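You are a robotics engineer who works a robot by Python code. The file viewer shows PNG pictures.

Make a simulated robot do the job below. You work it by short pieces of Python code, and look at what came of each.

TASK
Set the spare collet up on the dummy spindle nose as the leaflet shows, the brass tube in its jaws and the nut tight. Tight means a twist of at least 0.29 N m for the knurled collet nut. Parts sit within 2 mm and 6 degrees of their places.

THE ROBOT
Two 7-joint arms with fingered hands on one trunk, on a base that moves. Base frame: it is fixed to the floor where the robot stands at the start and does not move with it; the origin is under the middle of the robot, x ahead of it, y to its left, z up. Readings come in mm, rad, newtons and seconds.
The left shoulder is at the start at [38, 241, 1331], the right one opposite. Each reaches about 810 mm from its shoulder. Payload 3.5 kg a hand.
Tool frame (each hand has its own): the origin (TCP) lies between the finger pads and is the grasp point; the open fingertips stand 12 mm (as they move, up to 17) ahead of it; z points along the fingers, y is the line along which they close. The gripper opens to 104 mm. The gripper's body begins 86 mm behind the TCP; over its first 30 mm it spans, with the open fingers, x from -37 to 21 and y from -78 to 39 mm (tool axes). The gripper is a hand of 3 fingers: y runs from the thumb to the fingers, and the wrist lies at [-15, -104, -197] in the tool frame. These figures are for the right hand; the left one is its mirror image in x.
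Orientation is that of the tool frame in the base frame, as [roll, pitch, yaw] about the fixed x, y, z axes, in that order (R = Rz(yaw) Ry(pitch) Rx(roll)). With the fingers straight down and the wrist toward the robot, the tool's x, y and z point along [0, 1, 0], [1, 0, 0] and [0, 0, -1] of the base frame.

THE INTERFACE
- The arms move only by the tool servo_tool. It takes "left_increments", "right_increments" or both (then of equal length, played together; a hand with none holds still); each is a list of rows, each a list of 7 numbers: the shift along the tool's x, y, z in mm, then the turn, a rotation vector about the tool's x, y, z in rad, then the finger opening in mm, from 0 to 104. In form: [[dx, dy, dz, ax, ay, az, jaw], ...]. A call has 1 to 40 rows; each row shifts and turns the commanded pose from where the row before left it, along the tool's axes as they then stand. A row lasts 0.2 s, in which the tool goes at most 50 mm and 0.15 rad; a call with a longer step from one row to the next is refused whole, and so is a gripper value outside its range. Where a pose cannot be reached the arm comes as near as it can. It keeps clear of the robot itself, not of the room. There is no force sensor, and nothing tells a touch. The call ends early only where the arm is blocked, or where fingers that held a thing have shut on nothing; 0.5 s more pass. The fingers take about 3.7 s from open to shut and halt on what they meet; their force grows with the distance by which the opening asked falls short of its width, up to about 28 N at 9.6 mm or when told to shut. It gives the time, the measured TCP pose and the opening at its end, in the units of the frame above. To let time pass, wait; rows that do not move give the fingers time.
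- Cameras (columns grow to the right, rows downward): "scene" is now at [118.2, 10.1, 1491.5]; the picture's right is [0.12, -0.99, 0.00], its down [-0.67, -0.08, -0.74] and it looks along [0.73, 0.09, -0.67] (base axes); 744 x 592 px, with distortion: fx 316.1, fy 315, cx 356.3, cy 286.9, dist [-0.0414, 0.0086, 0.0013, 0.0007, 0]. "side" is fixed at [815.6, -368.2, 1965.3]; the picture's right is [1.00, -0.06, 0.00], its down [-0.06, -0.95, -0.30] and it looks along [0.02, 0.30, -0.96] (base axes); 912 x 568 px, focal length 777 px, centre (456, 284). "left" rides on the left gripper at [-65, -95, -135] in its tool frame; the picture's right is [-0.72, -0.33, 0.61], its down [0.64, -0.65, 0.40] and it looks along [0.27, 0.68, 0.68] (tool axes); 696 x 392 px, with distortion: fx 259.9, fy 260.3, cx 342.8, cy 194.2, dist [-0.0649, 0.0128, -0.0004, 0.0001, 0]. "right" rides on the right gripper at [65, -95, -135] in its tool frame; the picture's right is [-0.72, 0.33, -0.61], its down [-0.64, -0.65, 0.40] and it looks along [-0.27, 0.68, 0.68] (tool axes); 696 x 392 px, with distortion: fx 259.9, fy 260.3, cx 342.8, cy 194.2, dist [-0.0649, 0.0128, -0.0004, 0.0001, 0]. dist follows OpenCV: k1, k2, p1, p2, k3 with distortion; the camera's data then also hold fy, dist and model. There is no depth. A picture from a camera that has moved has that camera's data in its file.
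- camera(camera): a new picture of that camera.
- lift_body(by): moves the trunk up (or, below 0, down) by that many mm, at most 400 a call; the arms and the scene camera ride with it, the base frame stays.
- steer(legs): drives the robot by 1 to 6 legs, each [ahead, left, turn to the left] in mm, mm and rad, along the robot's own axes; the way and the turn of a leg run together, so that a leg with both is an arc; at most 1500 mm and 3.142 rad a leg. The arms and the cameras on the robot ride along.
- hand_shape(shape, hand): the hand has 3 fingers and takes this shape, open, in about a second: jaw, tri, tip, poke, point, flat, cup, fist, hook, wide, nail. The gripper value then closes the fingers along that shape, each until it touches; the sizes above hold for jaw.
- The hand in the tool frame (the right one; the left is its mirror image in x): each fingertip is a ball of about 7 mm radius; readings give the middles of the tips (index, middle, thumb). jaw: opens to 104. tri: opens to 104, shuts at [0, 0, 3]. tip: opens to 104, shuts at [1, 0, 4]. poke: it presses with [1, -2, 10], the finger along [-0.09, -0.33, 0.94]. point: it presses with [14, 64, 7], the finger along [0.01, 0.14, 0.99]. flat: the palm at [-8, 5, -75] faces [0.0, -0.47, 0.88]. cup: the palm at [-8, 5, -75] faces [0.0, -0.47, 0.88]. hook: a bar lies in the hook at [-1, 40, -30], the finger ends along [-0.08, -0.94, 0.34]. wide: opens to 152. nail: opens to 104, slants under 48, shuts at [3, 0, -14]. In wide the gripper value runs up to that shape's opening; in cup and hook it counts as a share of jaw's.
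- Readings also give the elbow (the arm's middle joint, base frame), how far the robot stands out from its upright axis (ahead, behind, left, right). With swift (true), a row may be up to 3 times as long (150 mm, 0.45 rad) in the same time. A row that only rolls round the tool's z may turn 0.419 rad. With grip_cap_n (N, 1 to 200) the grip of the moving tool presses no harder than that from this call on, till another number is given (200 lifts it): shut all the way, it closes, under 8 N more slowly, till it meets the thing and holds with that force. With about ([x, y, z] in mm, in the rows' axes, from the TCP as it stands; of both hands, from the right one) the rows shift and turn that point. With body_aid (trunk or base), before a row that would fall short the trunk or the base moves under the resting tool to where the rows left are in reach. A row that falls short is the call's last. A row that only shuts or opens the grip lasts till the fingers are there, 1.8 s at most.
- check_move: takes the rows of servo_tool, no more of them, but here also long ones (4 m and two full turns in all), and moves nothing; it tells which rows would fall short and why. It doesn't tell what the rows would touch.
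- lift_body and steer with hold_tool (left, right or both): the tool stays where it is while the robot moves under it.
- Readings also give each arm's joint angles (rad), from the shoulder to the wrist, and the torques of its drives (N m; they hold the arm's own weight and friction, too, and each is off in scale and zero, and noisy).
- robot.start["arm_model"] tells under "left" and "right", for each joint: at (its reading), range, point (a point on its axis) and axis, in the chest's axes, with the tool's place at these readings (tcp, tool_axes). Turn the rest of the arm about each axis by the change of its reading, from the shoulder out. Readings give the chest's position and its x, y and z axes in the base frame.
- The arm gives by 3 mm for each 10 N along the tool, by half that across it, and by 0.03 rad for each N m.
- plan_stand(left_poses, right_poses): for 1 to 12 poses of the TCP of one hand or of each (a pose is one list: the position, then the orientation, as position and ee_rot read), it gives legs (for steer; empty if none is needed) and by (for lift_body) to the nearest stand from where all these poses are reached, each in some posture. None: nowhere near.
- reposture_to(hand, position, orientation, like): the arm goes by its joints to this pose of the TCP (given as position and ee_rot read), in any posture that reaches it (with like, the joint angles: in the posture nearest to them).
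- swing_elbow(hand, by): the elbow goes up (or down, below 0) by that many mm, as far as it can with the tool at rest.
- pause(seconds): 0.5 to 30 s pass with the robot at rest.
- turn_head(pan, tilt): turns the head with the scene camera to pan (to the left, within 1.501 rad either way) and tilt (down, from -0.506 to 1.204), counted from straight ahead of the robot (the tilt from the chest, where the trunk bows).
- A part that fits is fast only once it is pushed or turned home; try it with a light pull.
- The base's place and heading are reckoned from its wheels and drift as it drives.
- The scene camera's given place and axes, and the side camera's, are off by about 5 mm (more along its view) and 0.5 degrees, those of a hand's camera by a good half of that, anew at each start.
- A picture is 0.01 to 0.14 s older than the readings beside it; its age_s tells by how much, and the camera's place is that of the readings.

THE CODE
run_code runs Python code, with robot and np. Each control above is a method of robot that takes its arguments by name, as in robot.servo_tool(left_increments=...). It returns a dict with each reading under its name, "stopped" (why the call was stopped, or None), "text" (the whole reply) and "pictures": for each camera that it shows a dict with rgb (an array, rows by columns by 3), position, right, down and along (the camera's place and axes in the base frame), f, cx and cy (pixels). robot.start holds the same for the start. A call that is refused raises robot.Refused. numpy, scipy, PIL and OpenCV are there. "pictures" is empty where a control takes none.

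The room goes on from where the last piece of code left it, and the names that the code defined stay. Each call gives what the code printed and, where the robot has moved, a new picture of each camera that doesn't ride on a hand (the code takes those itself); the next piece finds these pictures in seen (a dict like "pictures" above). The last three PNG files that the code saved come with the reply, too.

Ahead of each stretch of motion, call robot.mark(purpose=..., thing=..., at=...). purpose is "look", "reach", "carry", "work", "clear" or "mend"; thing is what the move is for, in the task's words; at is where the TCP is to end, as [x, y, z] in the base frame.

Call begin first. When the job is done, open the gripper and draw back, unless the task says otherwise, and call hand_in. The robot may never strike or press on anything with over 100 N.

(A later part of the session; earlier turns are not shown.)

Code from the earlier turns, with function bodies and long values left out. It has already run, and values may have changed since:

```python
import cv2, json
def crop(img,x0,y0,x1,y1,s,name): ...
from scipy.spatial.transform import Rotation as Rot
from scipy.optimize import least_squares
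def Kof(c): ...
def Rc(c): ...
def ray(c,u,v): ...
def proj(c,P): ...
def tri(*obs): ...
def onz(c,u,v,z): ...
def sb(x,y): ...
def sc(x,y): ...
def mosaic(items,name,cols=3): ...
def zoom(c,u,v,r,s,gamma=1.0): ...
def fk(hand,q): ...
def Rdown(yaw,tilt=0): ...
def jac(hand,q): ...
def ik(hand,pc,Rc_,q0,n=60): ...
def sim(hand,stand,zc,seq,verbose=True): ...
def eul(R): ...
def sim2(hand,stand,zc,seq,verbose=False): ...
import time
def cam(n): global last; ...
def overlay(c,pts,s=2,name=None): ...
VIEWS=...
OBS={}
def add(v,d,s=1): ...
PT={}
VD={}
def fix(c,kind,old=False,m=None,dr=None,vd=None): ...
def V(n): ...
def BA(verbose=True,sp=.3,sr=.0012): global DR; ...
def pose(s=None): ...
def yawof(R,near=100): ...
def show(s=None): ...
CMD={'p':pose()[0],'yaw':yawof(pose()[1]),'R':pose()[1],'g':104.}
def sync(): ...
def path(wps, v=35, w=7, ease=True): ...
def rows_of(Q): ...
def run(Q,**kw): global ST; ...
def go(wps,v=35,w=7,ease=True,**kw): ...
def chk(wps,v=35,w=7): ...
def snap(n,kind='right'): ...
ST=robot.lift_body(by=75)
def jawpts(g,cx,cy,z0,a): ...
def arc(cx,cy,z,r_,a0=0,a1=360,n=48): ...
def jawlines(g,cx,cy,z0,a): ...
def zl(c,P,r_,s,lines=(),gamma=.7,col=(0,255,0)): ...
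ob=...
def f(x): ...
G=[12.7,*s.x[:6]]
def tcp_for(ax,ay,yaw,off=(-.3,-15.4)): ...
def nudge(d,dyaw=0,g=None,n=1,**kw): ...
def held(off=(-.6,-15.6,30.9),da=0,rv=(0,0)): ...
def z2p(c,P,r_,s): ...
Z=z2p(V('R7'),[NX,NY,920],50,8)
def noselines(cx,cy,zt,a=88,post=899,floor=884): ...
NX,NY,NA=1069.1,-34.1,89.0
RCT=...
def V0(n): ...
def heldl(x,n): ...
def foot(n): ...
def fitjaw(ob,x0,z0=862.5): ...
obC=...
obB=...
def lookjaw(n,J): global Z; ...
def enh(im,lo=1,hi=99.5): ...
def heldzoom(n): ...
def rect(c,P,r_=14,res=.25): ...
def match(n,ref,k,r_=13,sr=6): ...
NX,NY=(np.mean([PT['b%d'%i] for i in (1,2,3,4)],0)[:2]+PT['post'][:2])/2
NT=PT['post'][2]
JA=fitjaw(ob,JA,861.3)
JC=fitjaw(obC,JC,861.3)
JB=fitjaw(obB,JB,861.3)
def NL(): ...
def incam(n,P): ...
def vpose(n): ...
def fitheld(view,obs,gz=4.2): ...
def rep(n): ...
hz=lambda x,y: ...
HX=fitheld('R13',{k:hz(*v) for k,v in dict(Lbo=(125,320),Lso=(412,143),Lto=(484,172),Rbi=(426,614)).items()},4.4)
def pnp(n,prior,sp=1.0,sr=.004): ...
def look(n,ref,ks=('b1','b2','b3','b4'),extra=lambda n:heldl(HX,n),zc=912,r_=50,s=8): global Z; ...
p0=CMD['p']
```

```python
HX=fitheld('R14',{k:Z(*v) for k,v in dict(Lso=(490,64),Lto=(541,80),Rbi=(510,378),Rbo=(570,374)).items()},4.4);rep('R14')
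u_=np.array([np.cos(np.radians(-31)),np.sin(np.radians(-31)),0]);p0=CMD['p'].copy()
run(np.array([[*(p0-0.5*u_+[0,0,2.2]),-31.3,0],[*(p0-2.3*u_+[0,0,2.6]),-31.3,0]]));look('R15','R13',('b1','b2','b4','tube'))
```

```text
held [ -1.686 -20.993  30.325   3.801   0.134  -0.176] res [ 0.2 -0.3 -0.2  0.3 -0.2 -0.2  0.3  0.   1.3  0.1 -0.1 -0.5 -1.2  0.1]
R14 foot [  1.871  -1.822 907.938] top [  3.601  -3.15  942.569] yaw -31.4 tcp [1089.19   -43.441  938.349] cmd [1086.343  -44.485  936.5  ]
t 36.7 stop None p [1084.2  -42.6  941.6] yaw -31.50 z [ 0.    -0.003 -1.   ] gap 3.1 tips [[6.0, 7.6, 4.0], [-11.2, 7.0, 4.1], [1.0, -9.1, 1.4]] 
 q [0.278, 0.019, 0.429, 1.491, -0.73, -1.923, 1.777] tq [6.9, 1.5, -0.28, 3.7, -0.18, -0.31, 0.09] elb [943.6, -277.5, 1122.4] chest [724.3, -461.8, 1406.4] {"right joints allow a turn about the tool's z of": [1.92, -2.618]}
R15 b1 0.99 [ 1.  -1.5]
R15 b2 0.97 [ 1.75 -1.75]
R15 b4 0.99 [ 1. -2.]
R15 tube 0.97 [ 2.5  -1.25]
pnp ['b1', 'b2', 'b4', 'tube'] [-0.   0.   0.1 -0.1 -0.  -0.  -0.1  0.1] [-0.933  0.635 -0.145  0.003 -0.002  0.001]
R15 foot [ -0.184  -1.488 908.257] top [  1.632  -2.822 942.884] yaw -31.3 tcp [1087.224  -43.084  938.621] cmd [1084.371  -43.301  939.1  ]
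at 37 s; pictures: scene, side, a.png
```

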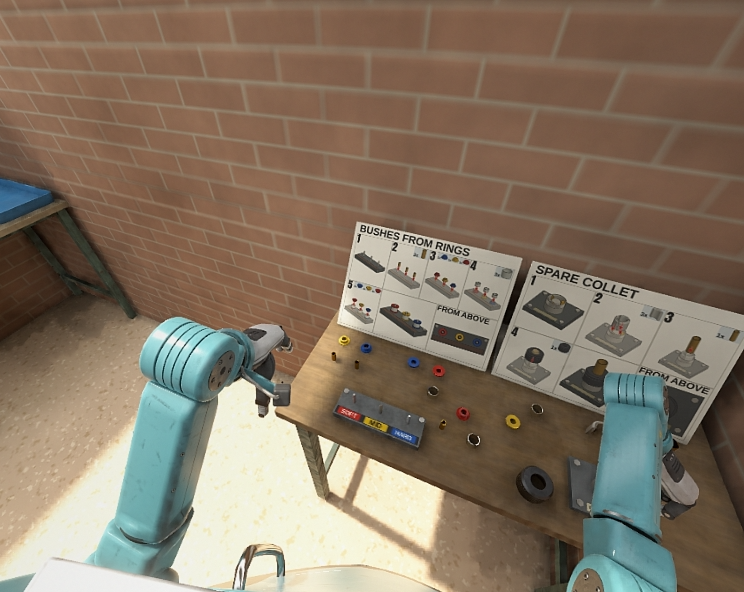

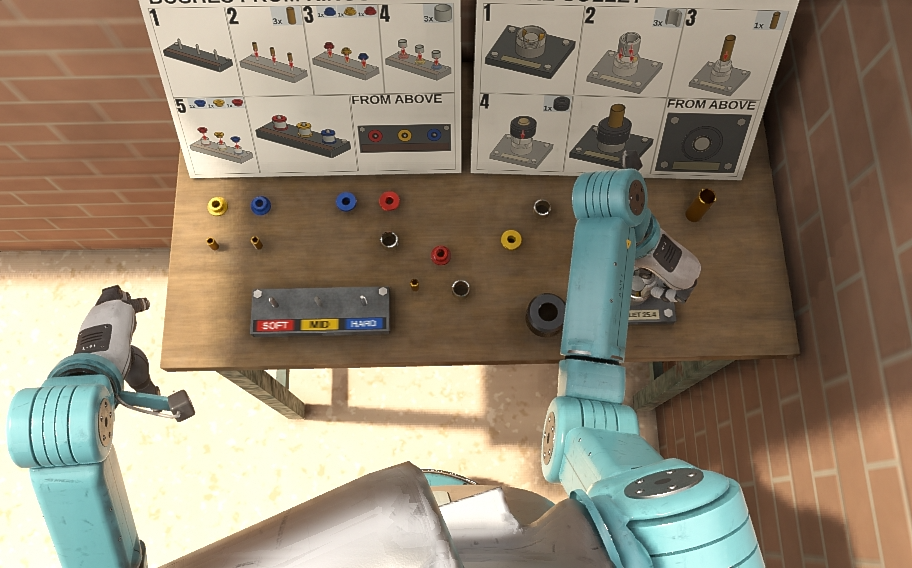

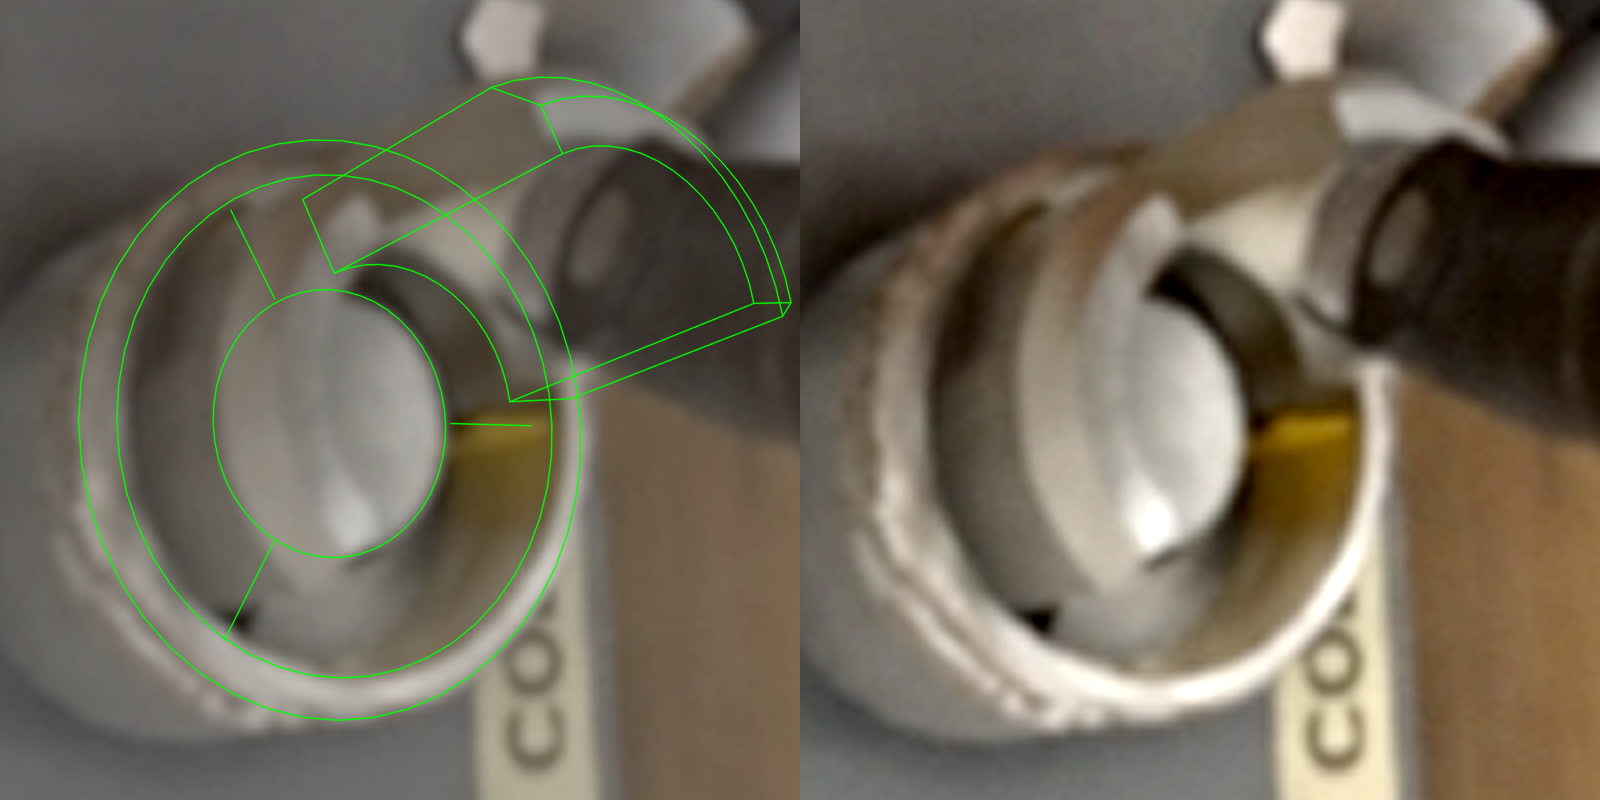

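```python
p0=CMD['p'].copy()
run(np.array([[*(p0+[0,0,2.5]),-31.3,0],[*(p0+[-0.4,1.3,2.5]),-31.3,0]]));look('R16','R13',('b1','b2','b4','tube'))
```

```text
t 37.6 stop None p [1082.9  -40.8  941.5] yaw -31.39 z [ 0.001 -0.004 -1.   ] gap 2.0 tips [[6.0, 7.6, 4.0], [-11.2, 7.0, 4.1], [-0.7, -10.3, 2.9]] 
 q [0.284, 0.021, 0.428, 1.487, -0.731, -1.929, 1.773] tq [7.83, 3.31, -0.01, 4.54, -0.56, -0.12, 0.14] elb [944.3, -277.5, 1120.2] chest [724.4, -461.6, 1406.4] {"right joints allow a turn about the tool's z of": [1.92, -2.618]}
R16 b1 0.99 [ 2. -2.]
R16 b2 0.97 [ 2.5  -2.25]
R16 b4 1.0 [ 1.75 -2.25]
R16 tube 0.97 [ 3.25 -1.75]
pnp ['b1', 'b2', 'b4', 'tube'] [-0.2  0.2  0.1 -0.2  0.  -0.2 -0.   0.1] [-0.99   0.903 -0.781  0.001 -0.003 -0.   ]
R16 foot [ -0.89    0.631 909.975] top [  0.987  -0.674 944.6  ] yaw -31.3 tcp [1086.572  -40.939  940.314] cmd [1083.971  -42.001  941.6  ]
at 38 s; pictures: scene, side, a.png
```

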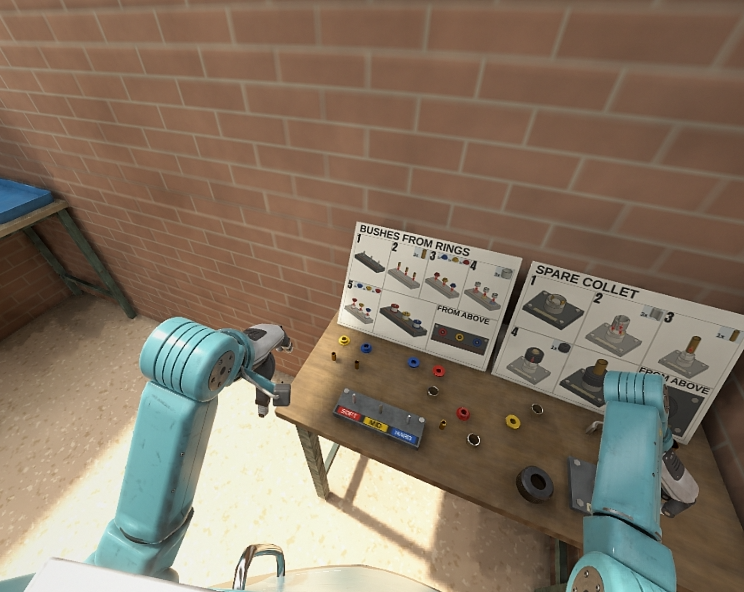

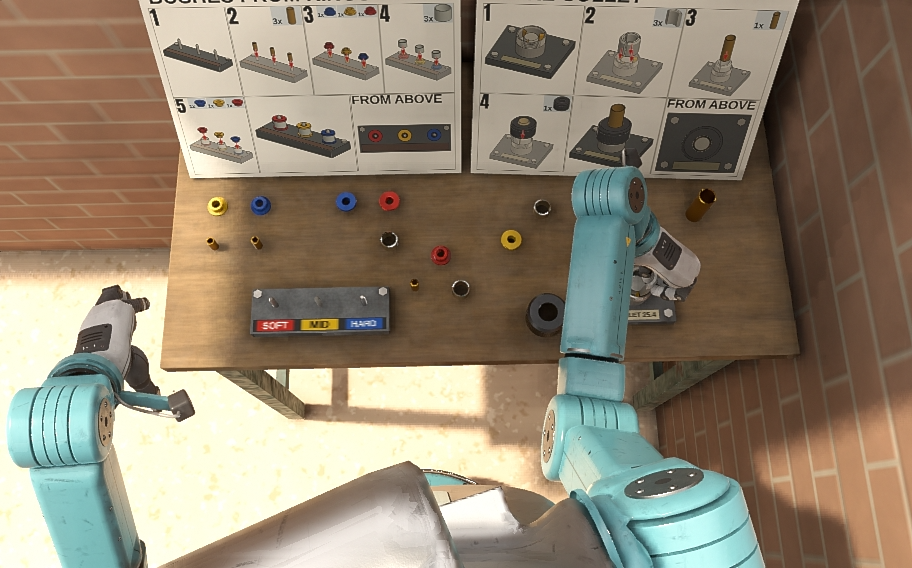

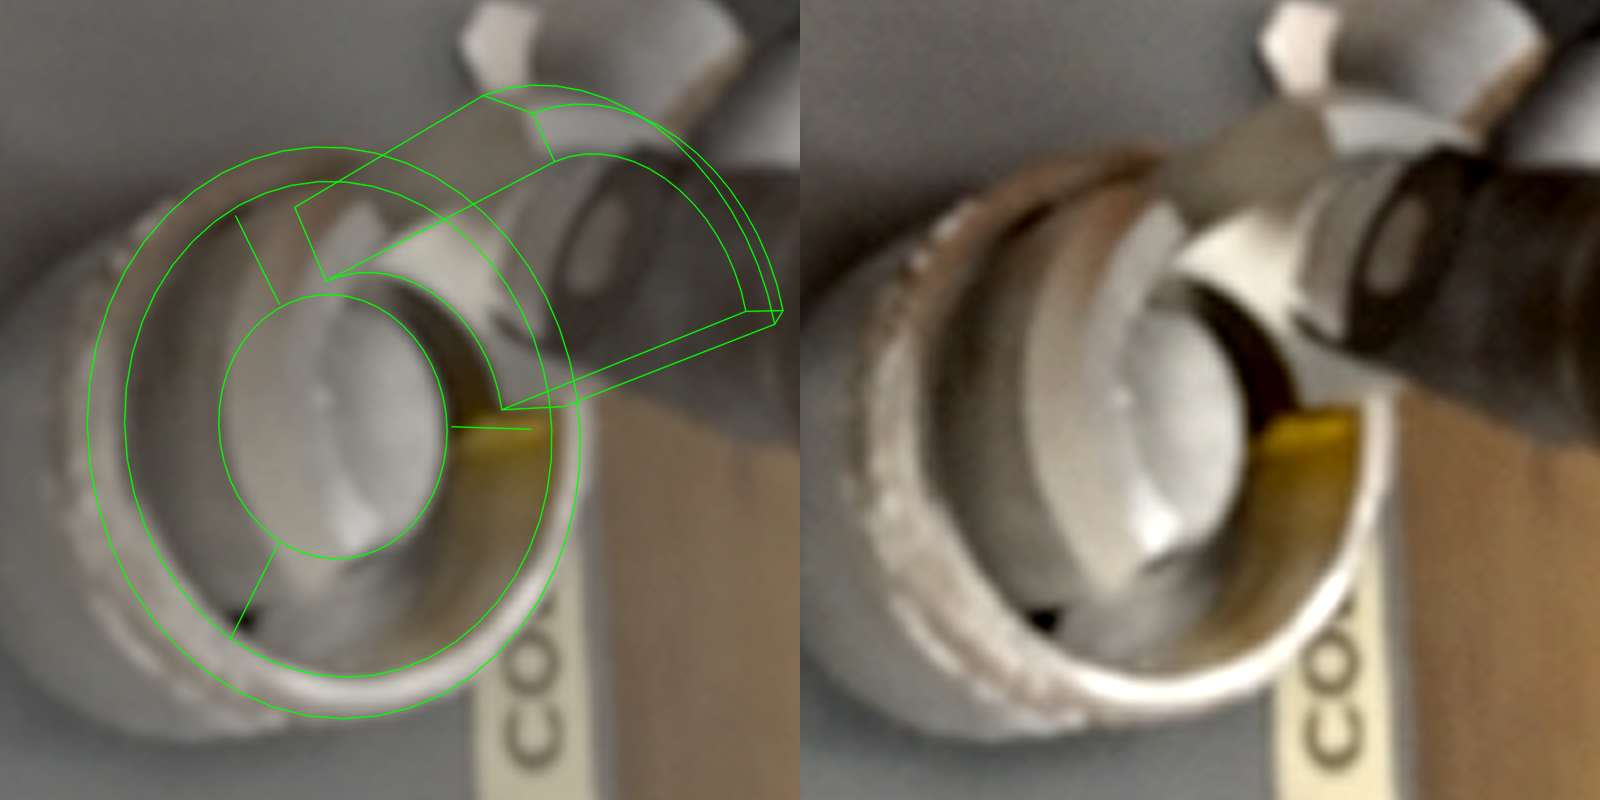

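```python
nudge([0.1,-0.2,-7],n=3)
tq=ST['right_joint torques']
if tq[3]>3.9: nudge([-0.3,0.1,-9],n=3)
look('R17','R13',('b1','b2','b4','tube'))
```

```text
t 38.5 stop None p [1083.2  -40.8  935. ] yaw -31.39 z [ 0.001 -0.002 -1.   ] gap 2.0 tips [[6.0, 7.6, 4.0], [-11.2, 7.0, 4.1], [-0.7, -10.3, 2.9]] 
 q [0.284, 0.017, 0.431, 1.463, -0.728, -1.906, 1.791] tq [6.97, 2.46, -0.41, 4.85, -0.54, -0.13, 0.15] elb [941.8, -274.4, 1120.3] chest [724.4, -461.6, 1406.4] {"right joints allow a turn about the tool's z of": [1.745, -2.618]}
t 39.4 stop None p [1084.   -39.9  926.7] yaw -31.27 z [ 0.001 -0.004 -1.   ] gap 2.0 tips [[6.0, 7.6, 4.0], [-11.2, 7.0, 4.1], [-0.7, -10.3, 2.9]] 
 q [0.284, 0.019, 0.436, 1.431, -0.724, -1.88, 1.806] tq [7.65, 3.44, -0.09, 4.67, -0.52, -0.11, 0.19] elb [941.8, -274.4, 1120.3] chest [724.5, -461.6, 1406.4] {"right joints allow a turn about the tool's z of": [1.745, -2.618]}
R17 b1 0.99 [ 0.75 -3.  ]
R17 b2 0.98 [ 1.5 -3. ]
R17 b4 0.99 [ 0.5 -3.5]
R17 tube 0.95 [ 3.   -2.25]
pnp ['b1', 'b2', 'b4', 'tube'] [-0.3  0.3  0.2 -0.3  0.  -0.2 -0.1  0.2] [-2.286  0.409 -0.375  0.003 -0.001  0.001]
R17 foot [ -0.36    0.867 894.002] top [  1.485  -0.447 928.628] yaw -31.3 tcp [1087.077  -40.704  924.355] cmd [1083.771  -42.101  925.6  ]
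at 39 s; pictures: scene, side, a.png
```

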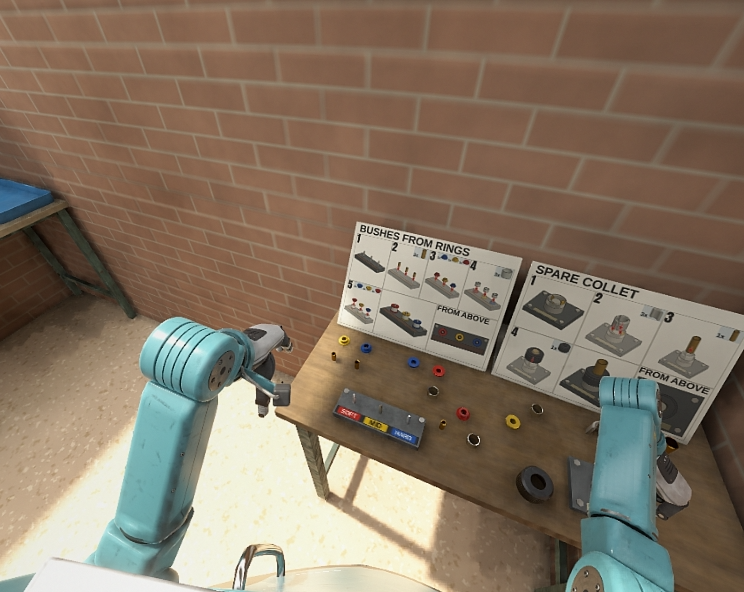

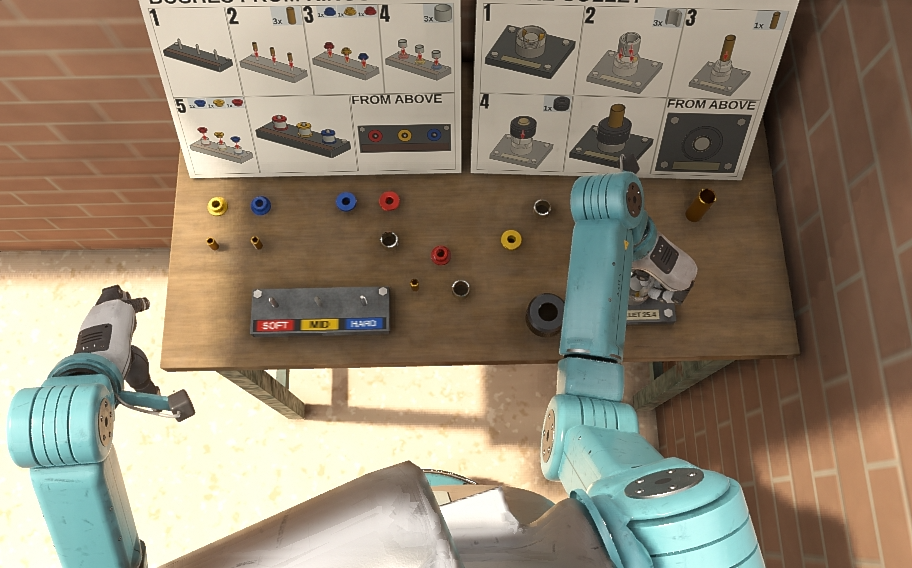

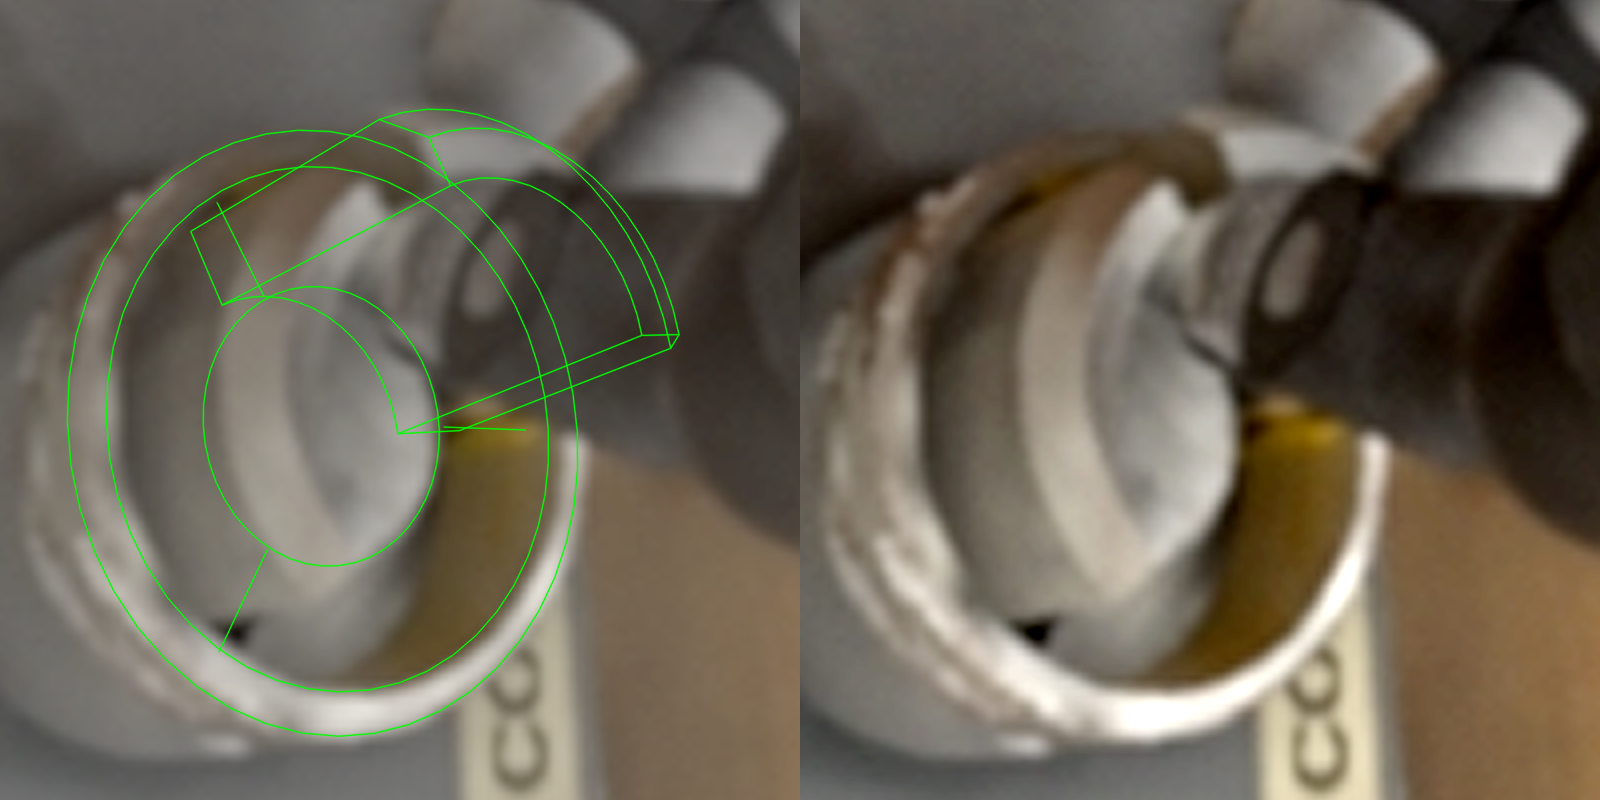

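```python
nudge([-0.6,0.1,-3.5],n=2)
robot.mark(purpose='clear',thing='second collet jaw',at=[1084,-42,955])
nudge([0,0,0],g=13)
x,y=tcp_for(JB[0],JB[1],JB[3]);x-=.5;y-=2;p0=CMD['p']
wp=[(p0[0],p0[1],952,CMD['yaw'],13,14),(p0[0]-5,p0[1]+30,962,20,16,35),(x,y-8,945,JB[3]-4,22,40),(x,y,917,JB[3],22,15)]
t_=robot.check_move(right_increments=rows_of(path(wp,w=8)))['text'];print(t_);assert 'every row' in t_
robot.mark(purpose='reach',thing='third collet jaw',at=[x,y,918])
go(wp,w=8)
lookjaw('R18',JB);_=overlay(V('R18'),list(PT.values()),2,'c.png')
cs=snap('S3','side');VD['S3']=VD['S'];cs=V('S3');mosaic([zl(cs,[NX,NY,905],28,14,jawlines(G,NX,NY,891,NA)+jawlines(G,NX,NY,891,NA-120)),zl(cs,[NX,NY,905],28,14)],'b.png',2)
```

```text
t 40.1 stop None p [1082.8  -39.9  923.8] yaw -31.39 z [ 0.002 -0.002 -1.   ] gap 2.0 tips [[6.0, 7.6, 4.0], [-11.2, 7.0, 4.1], [-0.8, -8.8, 2.9]] 
 q [0.288, 0.017, 0.436, 1.415, -0.724, -1.871, 1.817] tq [7.36, 2.57, -0.19, 4.84, -0.36, -0.18, 0.09] elb [939.2, -273.3, 1123.2] chest [724.3, -461.9, 1406.5] {"right joints allow a turn about the tool's z of": [1.745, -2.618]}
t 41.3 stop None p [1082.7  -39.7  923.6] yaw -31.39 z [ 0.002 -0.002 -1.   ] gap 10.4 tips [[5.2, 14.0, 4.5], [-10.7, 13.4, 3.7], [0.1, -14.0, 2.5]] 
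 q [0.288, 0.017, 0.436, 1.417, -0.724, -1.871, 1.817] tq [7.41, 2.79, -0.29, 4.68, -0.49, -0.18, 0.11] elb [939.2, -273.3, 1123.2] chest [724.4, -461.6, 1406.4] {"right joints allow a turn about the tool's z of": [1.745, -2.618]}
every row is in reach
right fingertips at the last pose, as now bent (base frame): [[1046.0, 108.0, 913.0], [1060.0, 118.0, 914.0], [1070.0, 91.0, 915.0]]
t 46.8 stop None p [1058.3  101.4  918.8] yaw 131.86 z [-0.001 -0.002 -1.   ] gap 21.2 tips [[6.4, 16.1, 4.0], [-10.5, 18.4, 3.8], [-0.9, -19.0, 3.0]] 
 q [0.346, 0.754, -0.213, 0.984, 1.349, -0.892, -0.979] tq [7.9, 8.82, 3.14, 3.45, 0.37, 0.19, 0.11] elb [1119.3, -233.1, 1200.3] chest [723.3, -459.8, 1407.0] {"right joints allow a turn about the tool's z of": [2.618, -0.349]}
tcp [1057.598  102.53   918.766] cmd [1060.206  100.361  917.   ]
at 47 s; pictures: scene, side, a.png, c.png, b.png
```

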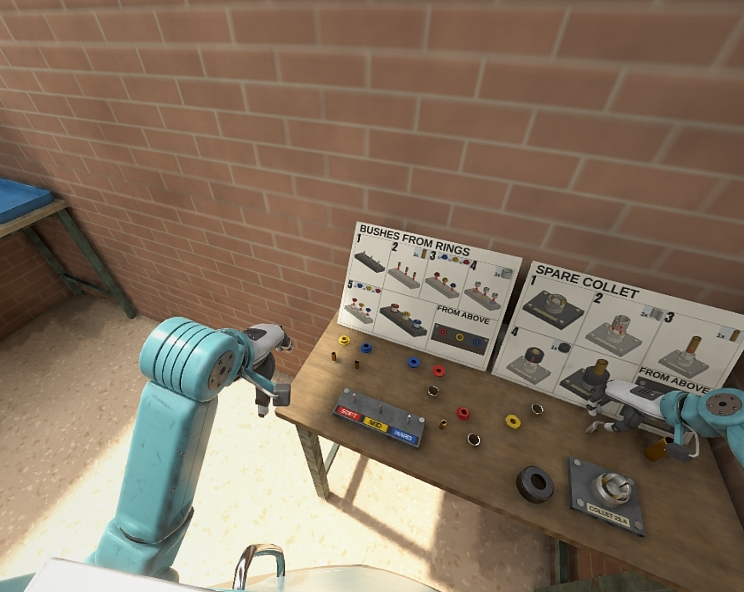

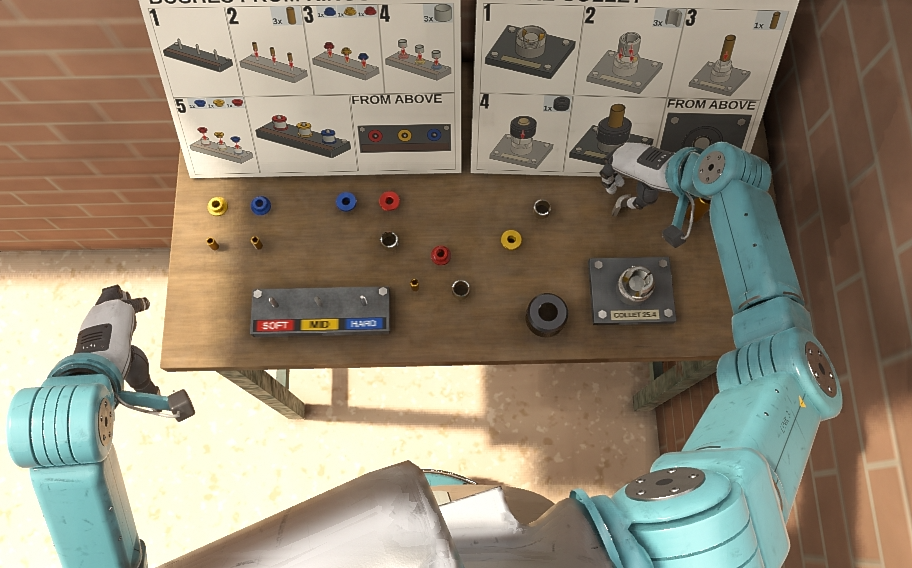

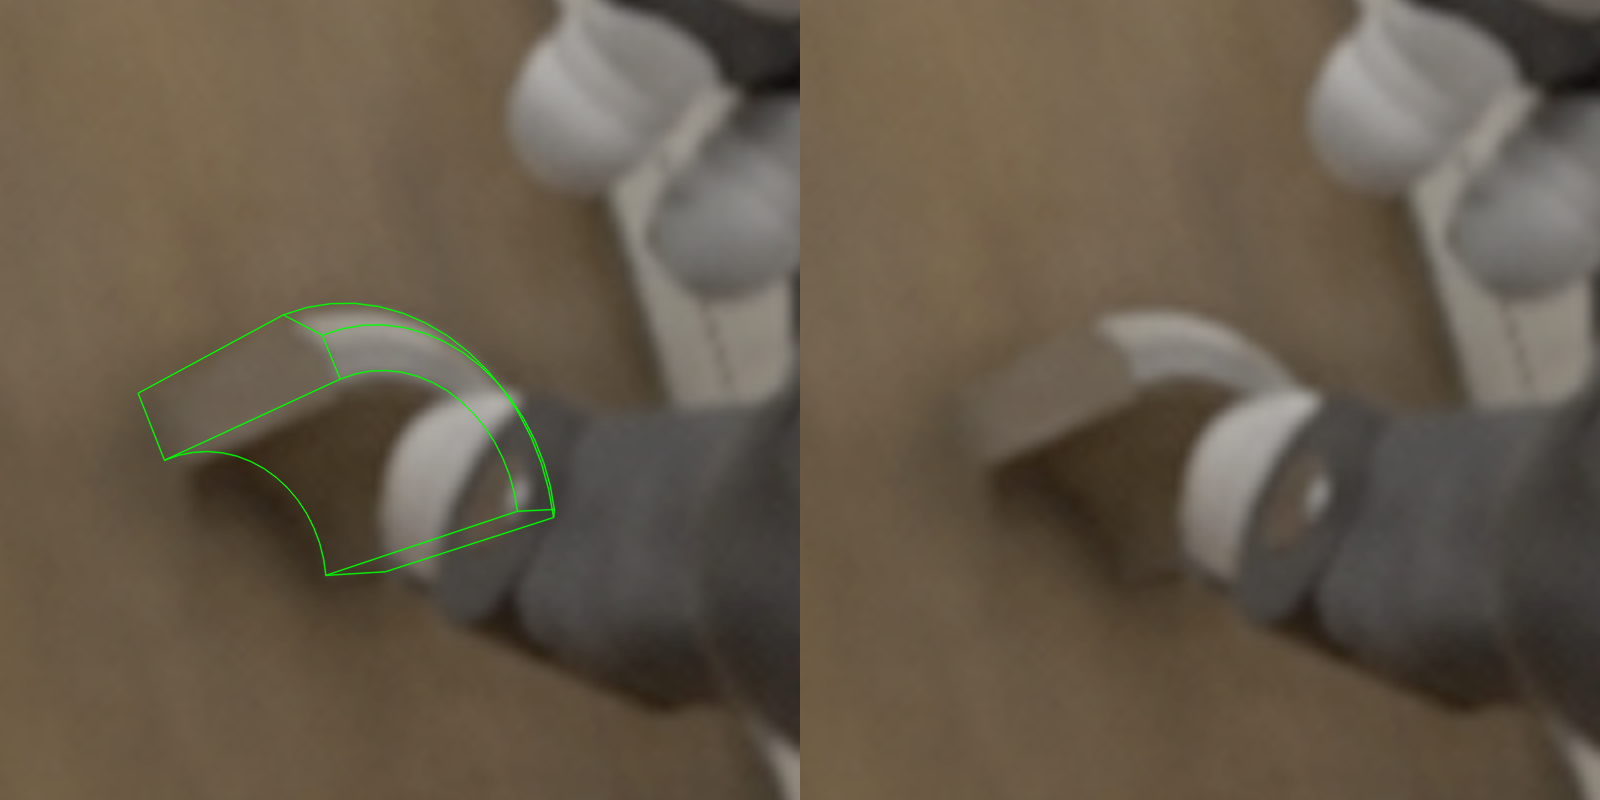

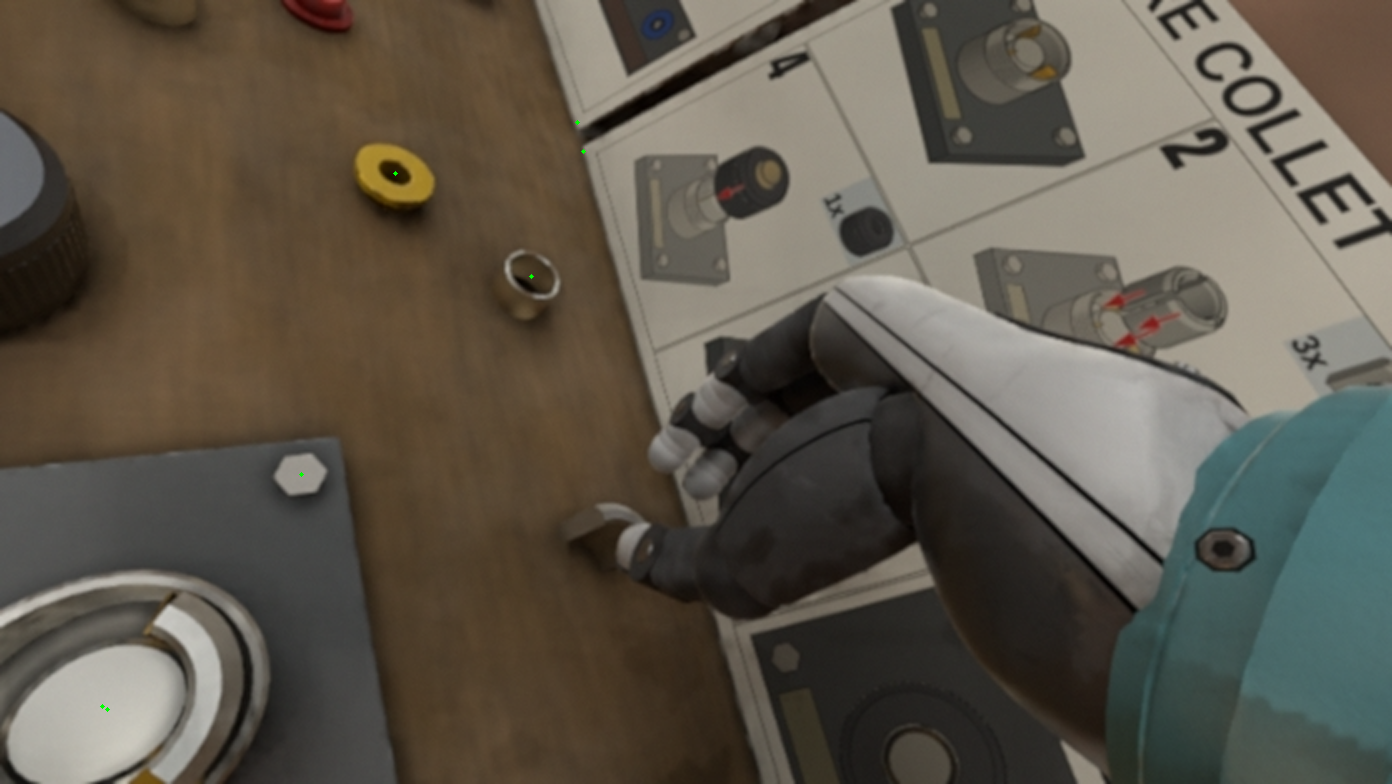

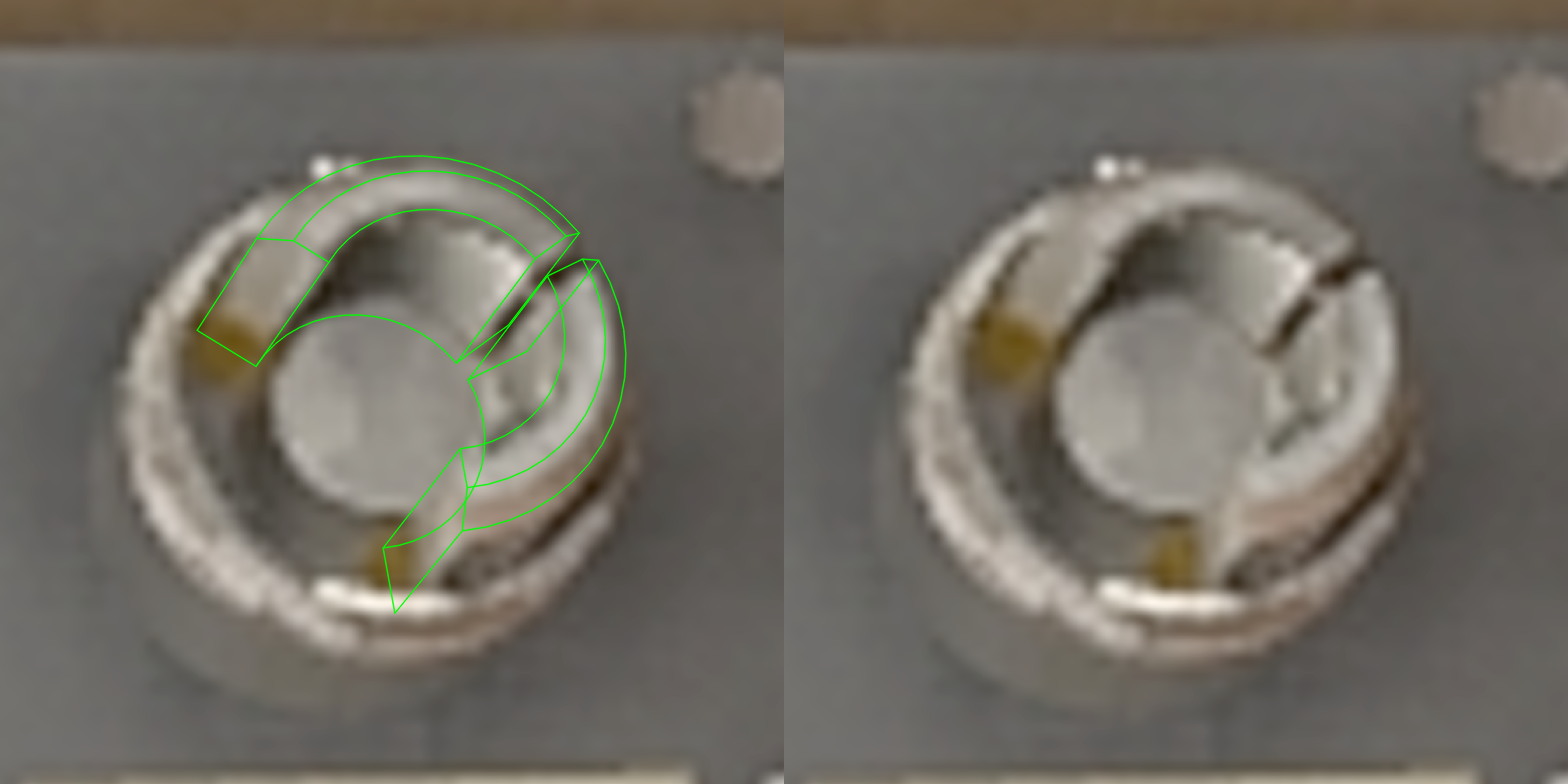

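```python
add('R18',dict(yellow=(396,173),ring2=(532,275),b1=(300,474)),2)
pnp('R18',np.zeros(6),1.2,.005)
obB2=obB+[('R18',k,*Z(*v)) for k,v in dict(Lbi=(184,467),Lbo=(156,402),Lso=(295,325),Lto=(330,348),Rbi=(338,585)).items()]
JB=fitjaw(obB2,JB,861.3);print(vpose('R18')[0]-CMD['p'],pose()[0]-CMD['p'])
def rl(c,P,r_,res,circ,g=.8):
    im=(255*(rect(c,P,r_,res)/255.)**g).astype(np.uint8);n=im.shape[0]//2
    for q in circ: cv2.circle(im,(n*8,n*8),int(q/res*8),(0,255,0),1,cv2.LINE_AA,3)
    return im
mosaic([rl(V(n),[NX,NY,z],32,.125,cc) for z,cc in ((NT,[11.7]),(906,[22.5,25])) for n in ('R18','R7','R13')],'a.png',3)
x3,y3=tcp_for(NX,NY,NA+120,(0,-18));p0=CMD['p']
chk([(p0[0],p0[1]-10,950,132,22,30),(x3,y3+50,972,160,22,40),(x3,y3,970,NA+118,22,40),(x3,y3,918,NA+120,22,15)])
```

```text
pnp ['yellow', 'ring2', 'b1'] [-0.2 -0.2 -0.   0.4  0.1 -0.1] [ 0.214  0.106  0.964  0.001 -0.003 -0.001]
[1071.981   91.942  860.995  131.45 ] [ 0.4 -0.9  1.2 -0.8  2.1 -1.4 -0.1  0.  -0.  -0.   0.3 -0.1 -1.2  0.2 -0.9 -0.1 -0.1 -0.1  0.4 -0.4 -0.3 -0.1 -0.3]
[-2.942  2.618  0.923] [-1.906  1.039  1.8  ]
every row is in reach
right fingertips at the last pose, as now bent (base frame): [[1041.0, -53.0, 915.0], [1032.0, -39.0, 915.0], [1070.0, -31.0, 916.0]]
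at 47 s; pictures: scene, side, a.png
```

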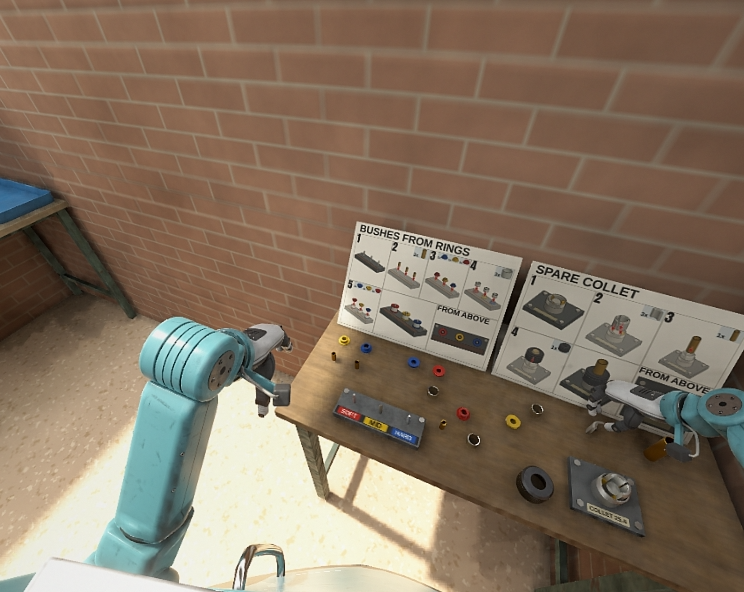

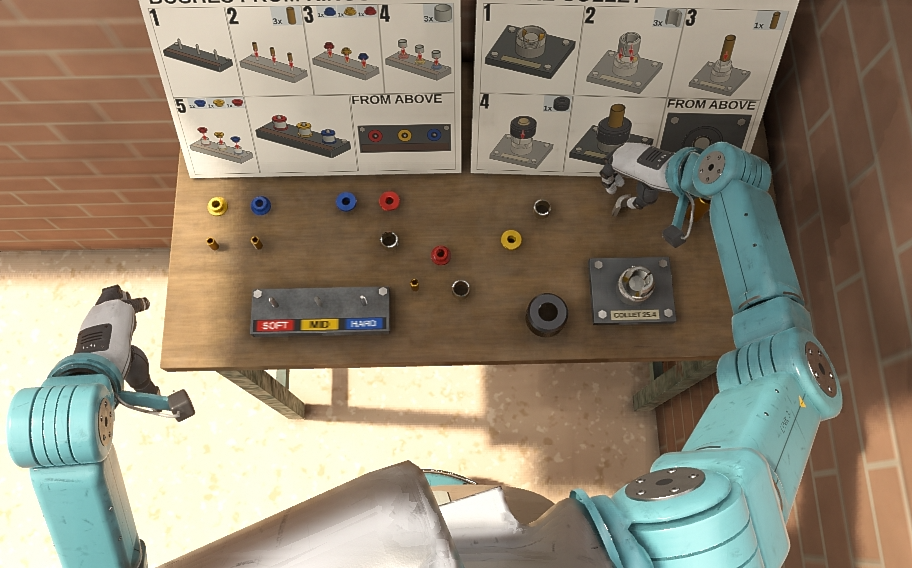

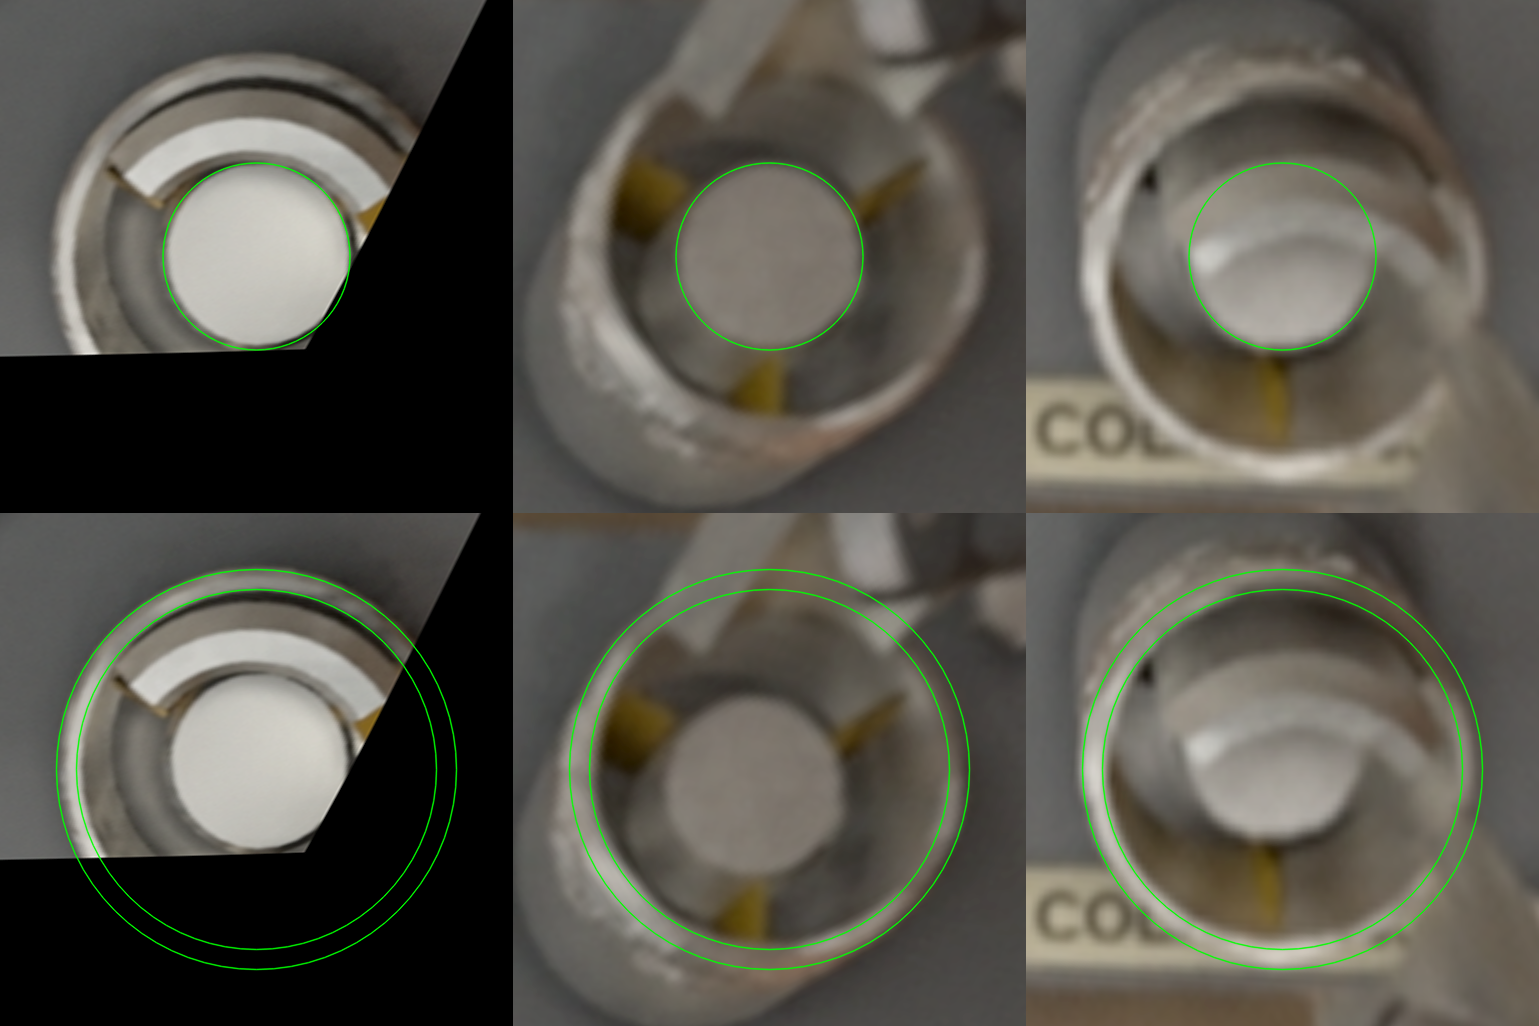

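```python
def NL(): return [arc(NX,NY,906,25),arc(NX,NY,906,22),arc(NX,NY,NT,11.5)]+[np.array([[NX+r_*np.cos(t),NY+r_*np.sin(t),904] for r_ in (12,21)]) for t in np.radians(NA+np.array([60,180,300]))]
x,y=tcp_for(JB[0],JB[1],JB[3],(-.8,-16.8));off=vpose('R18')[0]-CMD['p']
robot.mark(purpose='reach',thing='third collet jaw',at=[x,y,893.5])
go([(x-off[0]-.4,y-off[1],908,131.3,20),(x-off[0]-.4,y-off[1],892.2-off[2],131.3,15)],v=10)
time.sleep(.3);snap('R19');VD['R19']=VD['R18'].copy()
for k,r_ in (('yellow',15),('ring2',13),('b1',8)): match('R19','R18',k,r_)
pnp('R19',VD['R18']);c=V('R19')
J=JB;Pc=[J[0]+16*np.cos(np.radians(J[3])),J[1]+16*np.sin(np.radians(J[3])),J[2]+27];print(RCT@incam('R19',Pc)+[65,-95,-135])
mosaic([zl(c,Pc,50,8,jawlines(G,*JB)),zl(c,Pc,50,8)],'a.png',2)
```

```text
t 48.3 stop None p [1061.3  101.7  892.2] yaw 131.23 z [-0.003 -0.003 -1.   ] gap 15.7 tips [[5.5, 15.2, 4.0], [-11.4, 15.4, 4.1], [-0.2, -14.6, 3.3]] 
 q [0.398, 0.691, -0.213, 0.824, 1.368, -0.862, -1.103] tq [8.04, 8.54, 2.63, 3.73, 0.33, 0.16, 0.17] elb [1100.5, -225.6, 1196.6] chest [723.4, -460.1, 1407.0] {"right joints allow a turn about the tool's z of": [2.443, -0.175]}
R19 yellow 0.98 [-1.  -0.5]
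R19 ring2 0.85 [-0.75 -0.25]
R19 b1 1.0 [-0.5 -0.5]
pnp ['yellow', 'ring2', 'b1'] [-0.1 -0.2 -0.   0.3  0.1 -0.1] [ 0.615  0.443  1.62  -0.001 -0.004 -0.001]
[-2.03  -2.172  2.202]
at 48 s; pictures: scene, side, a.png
```

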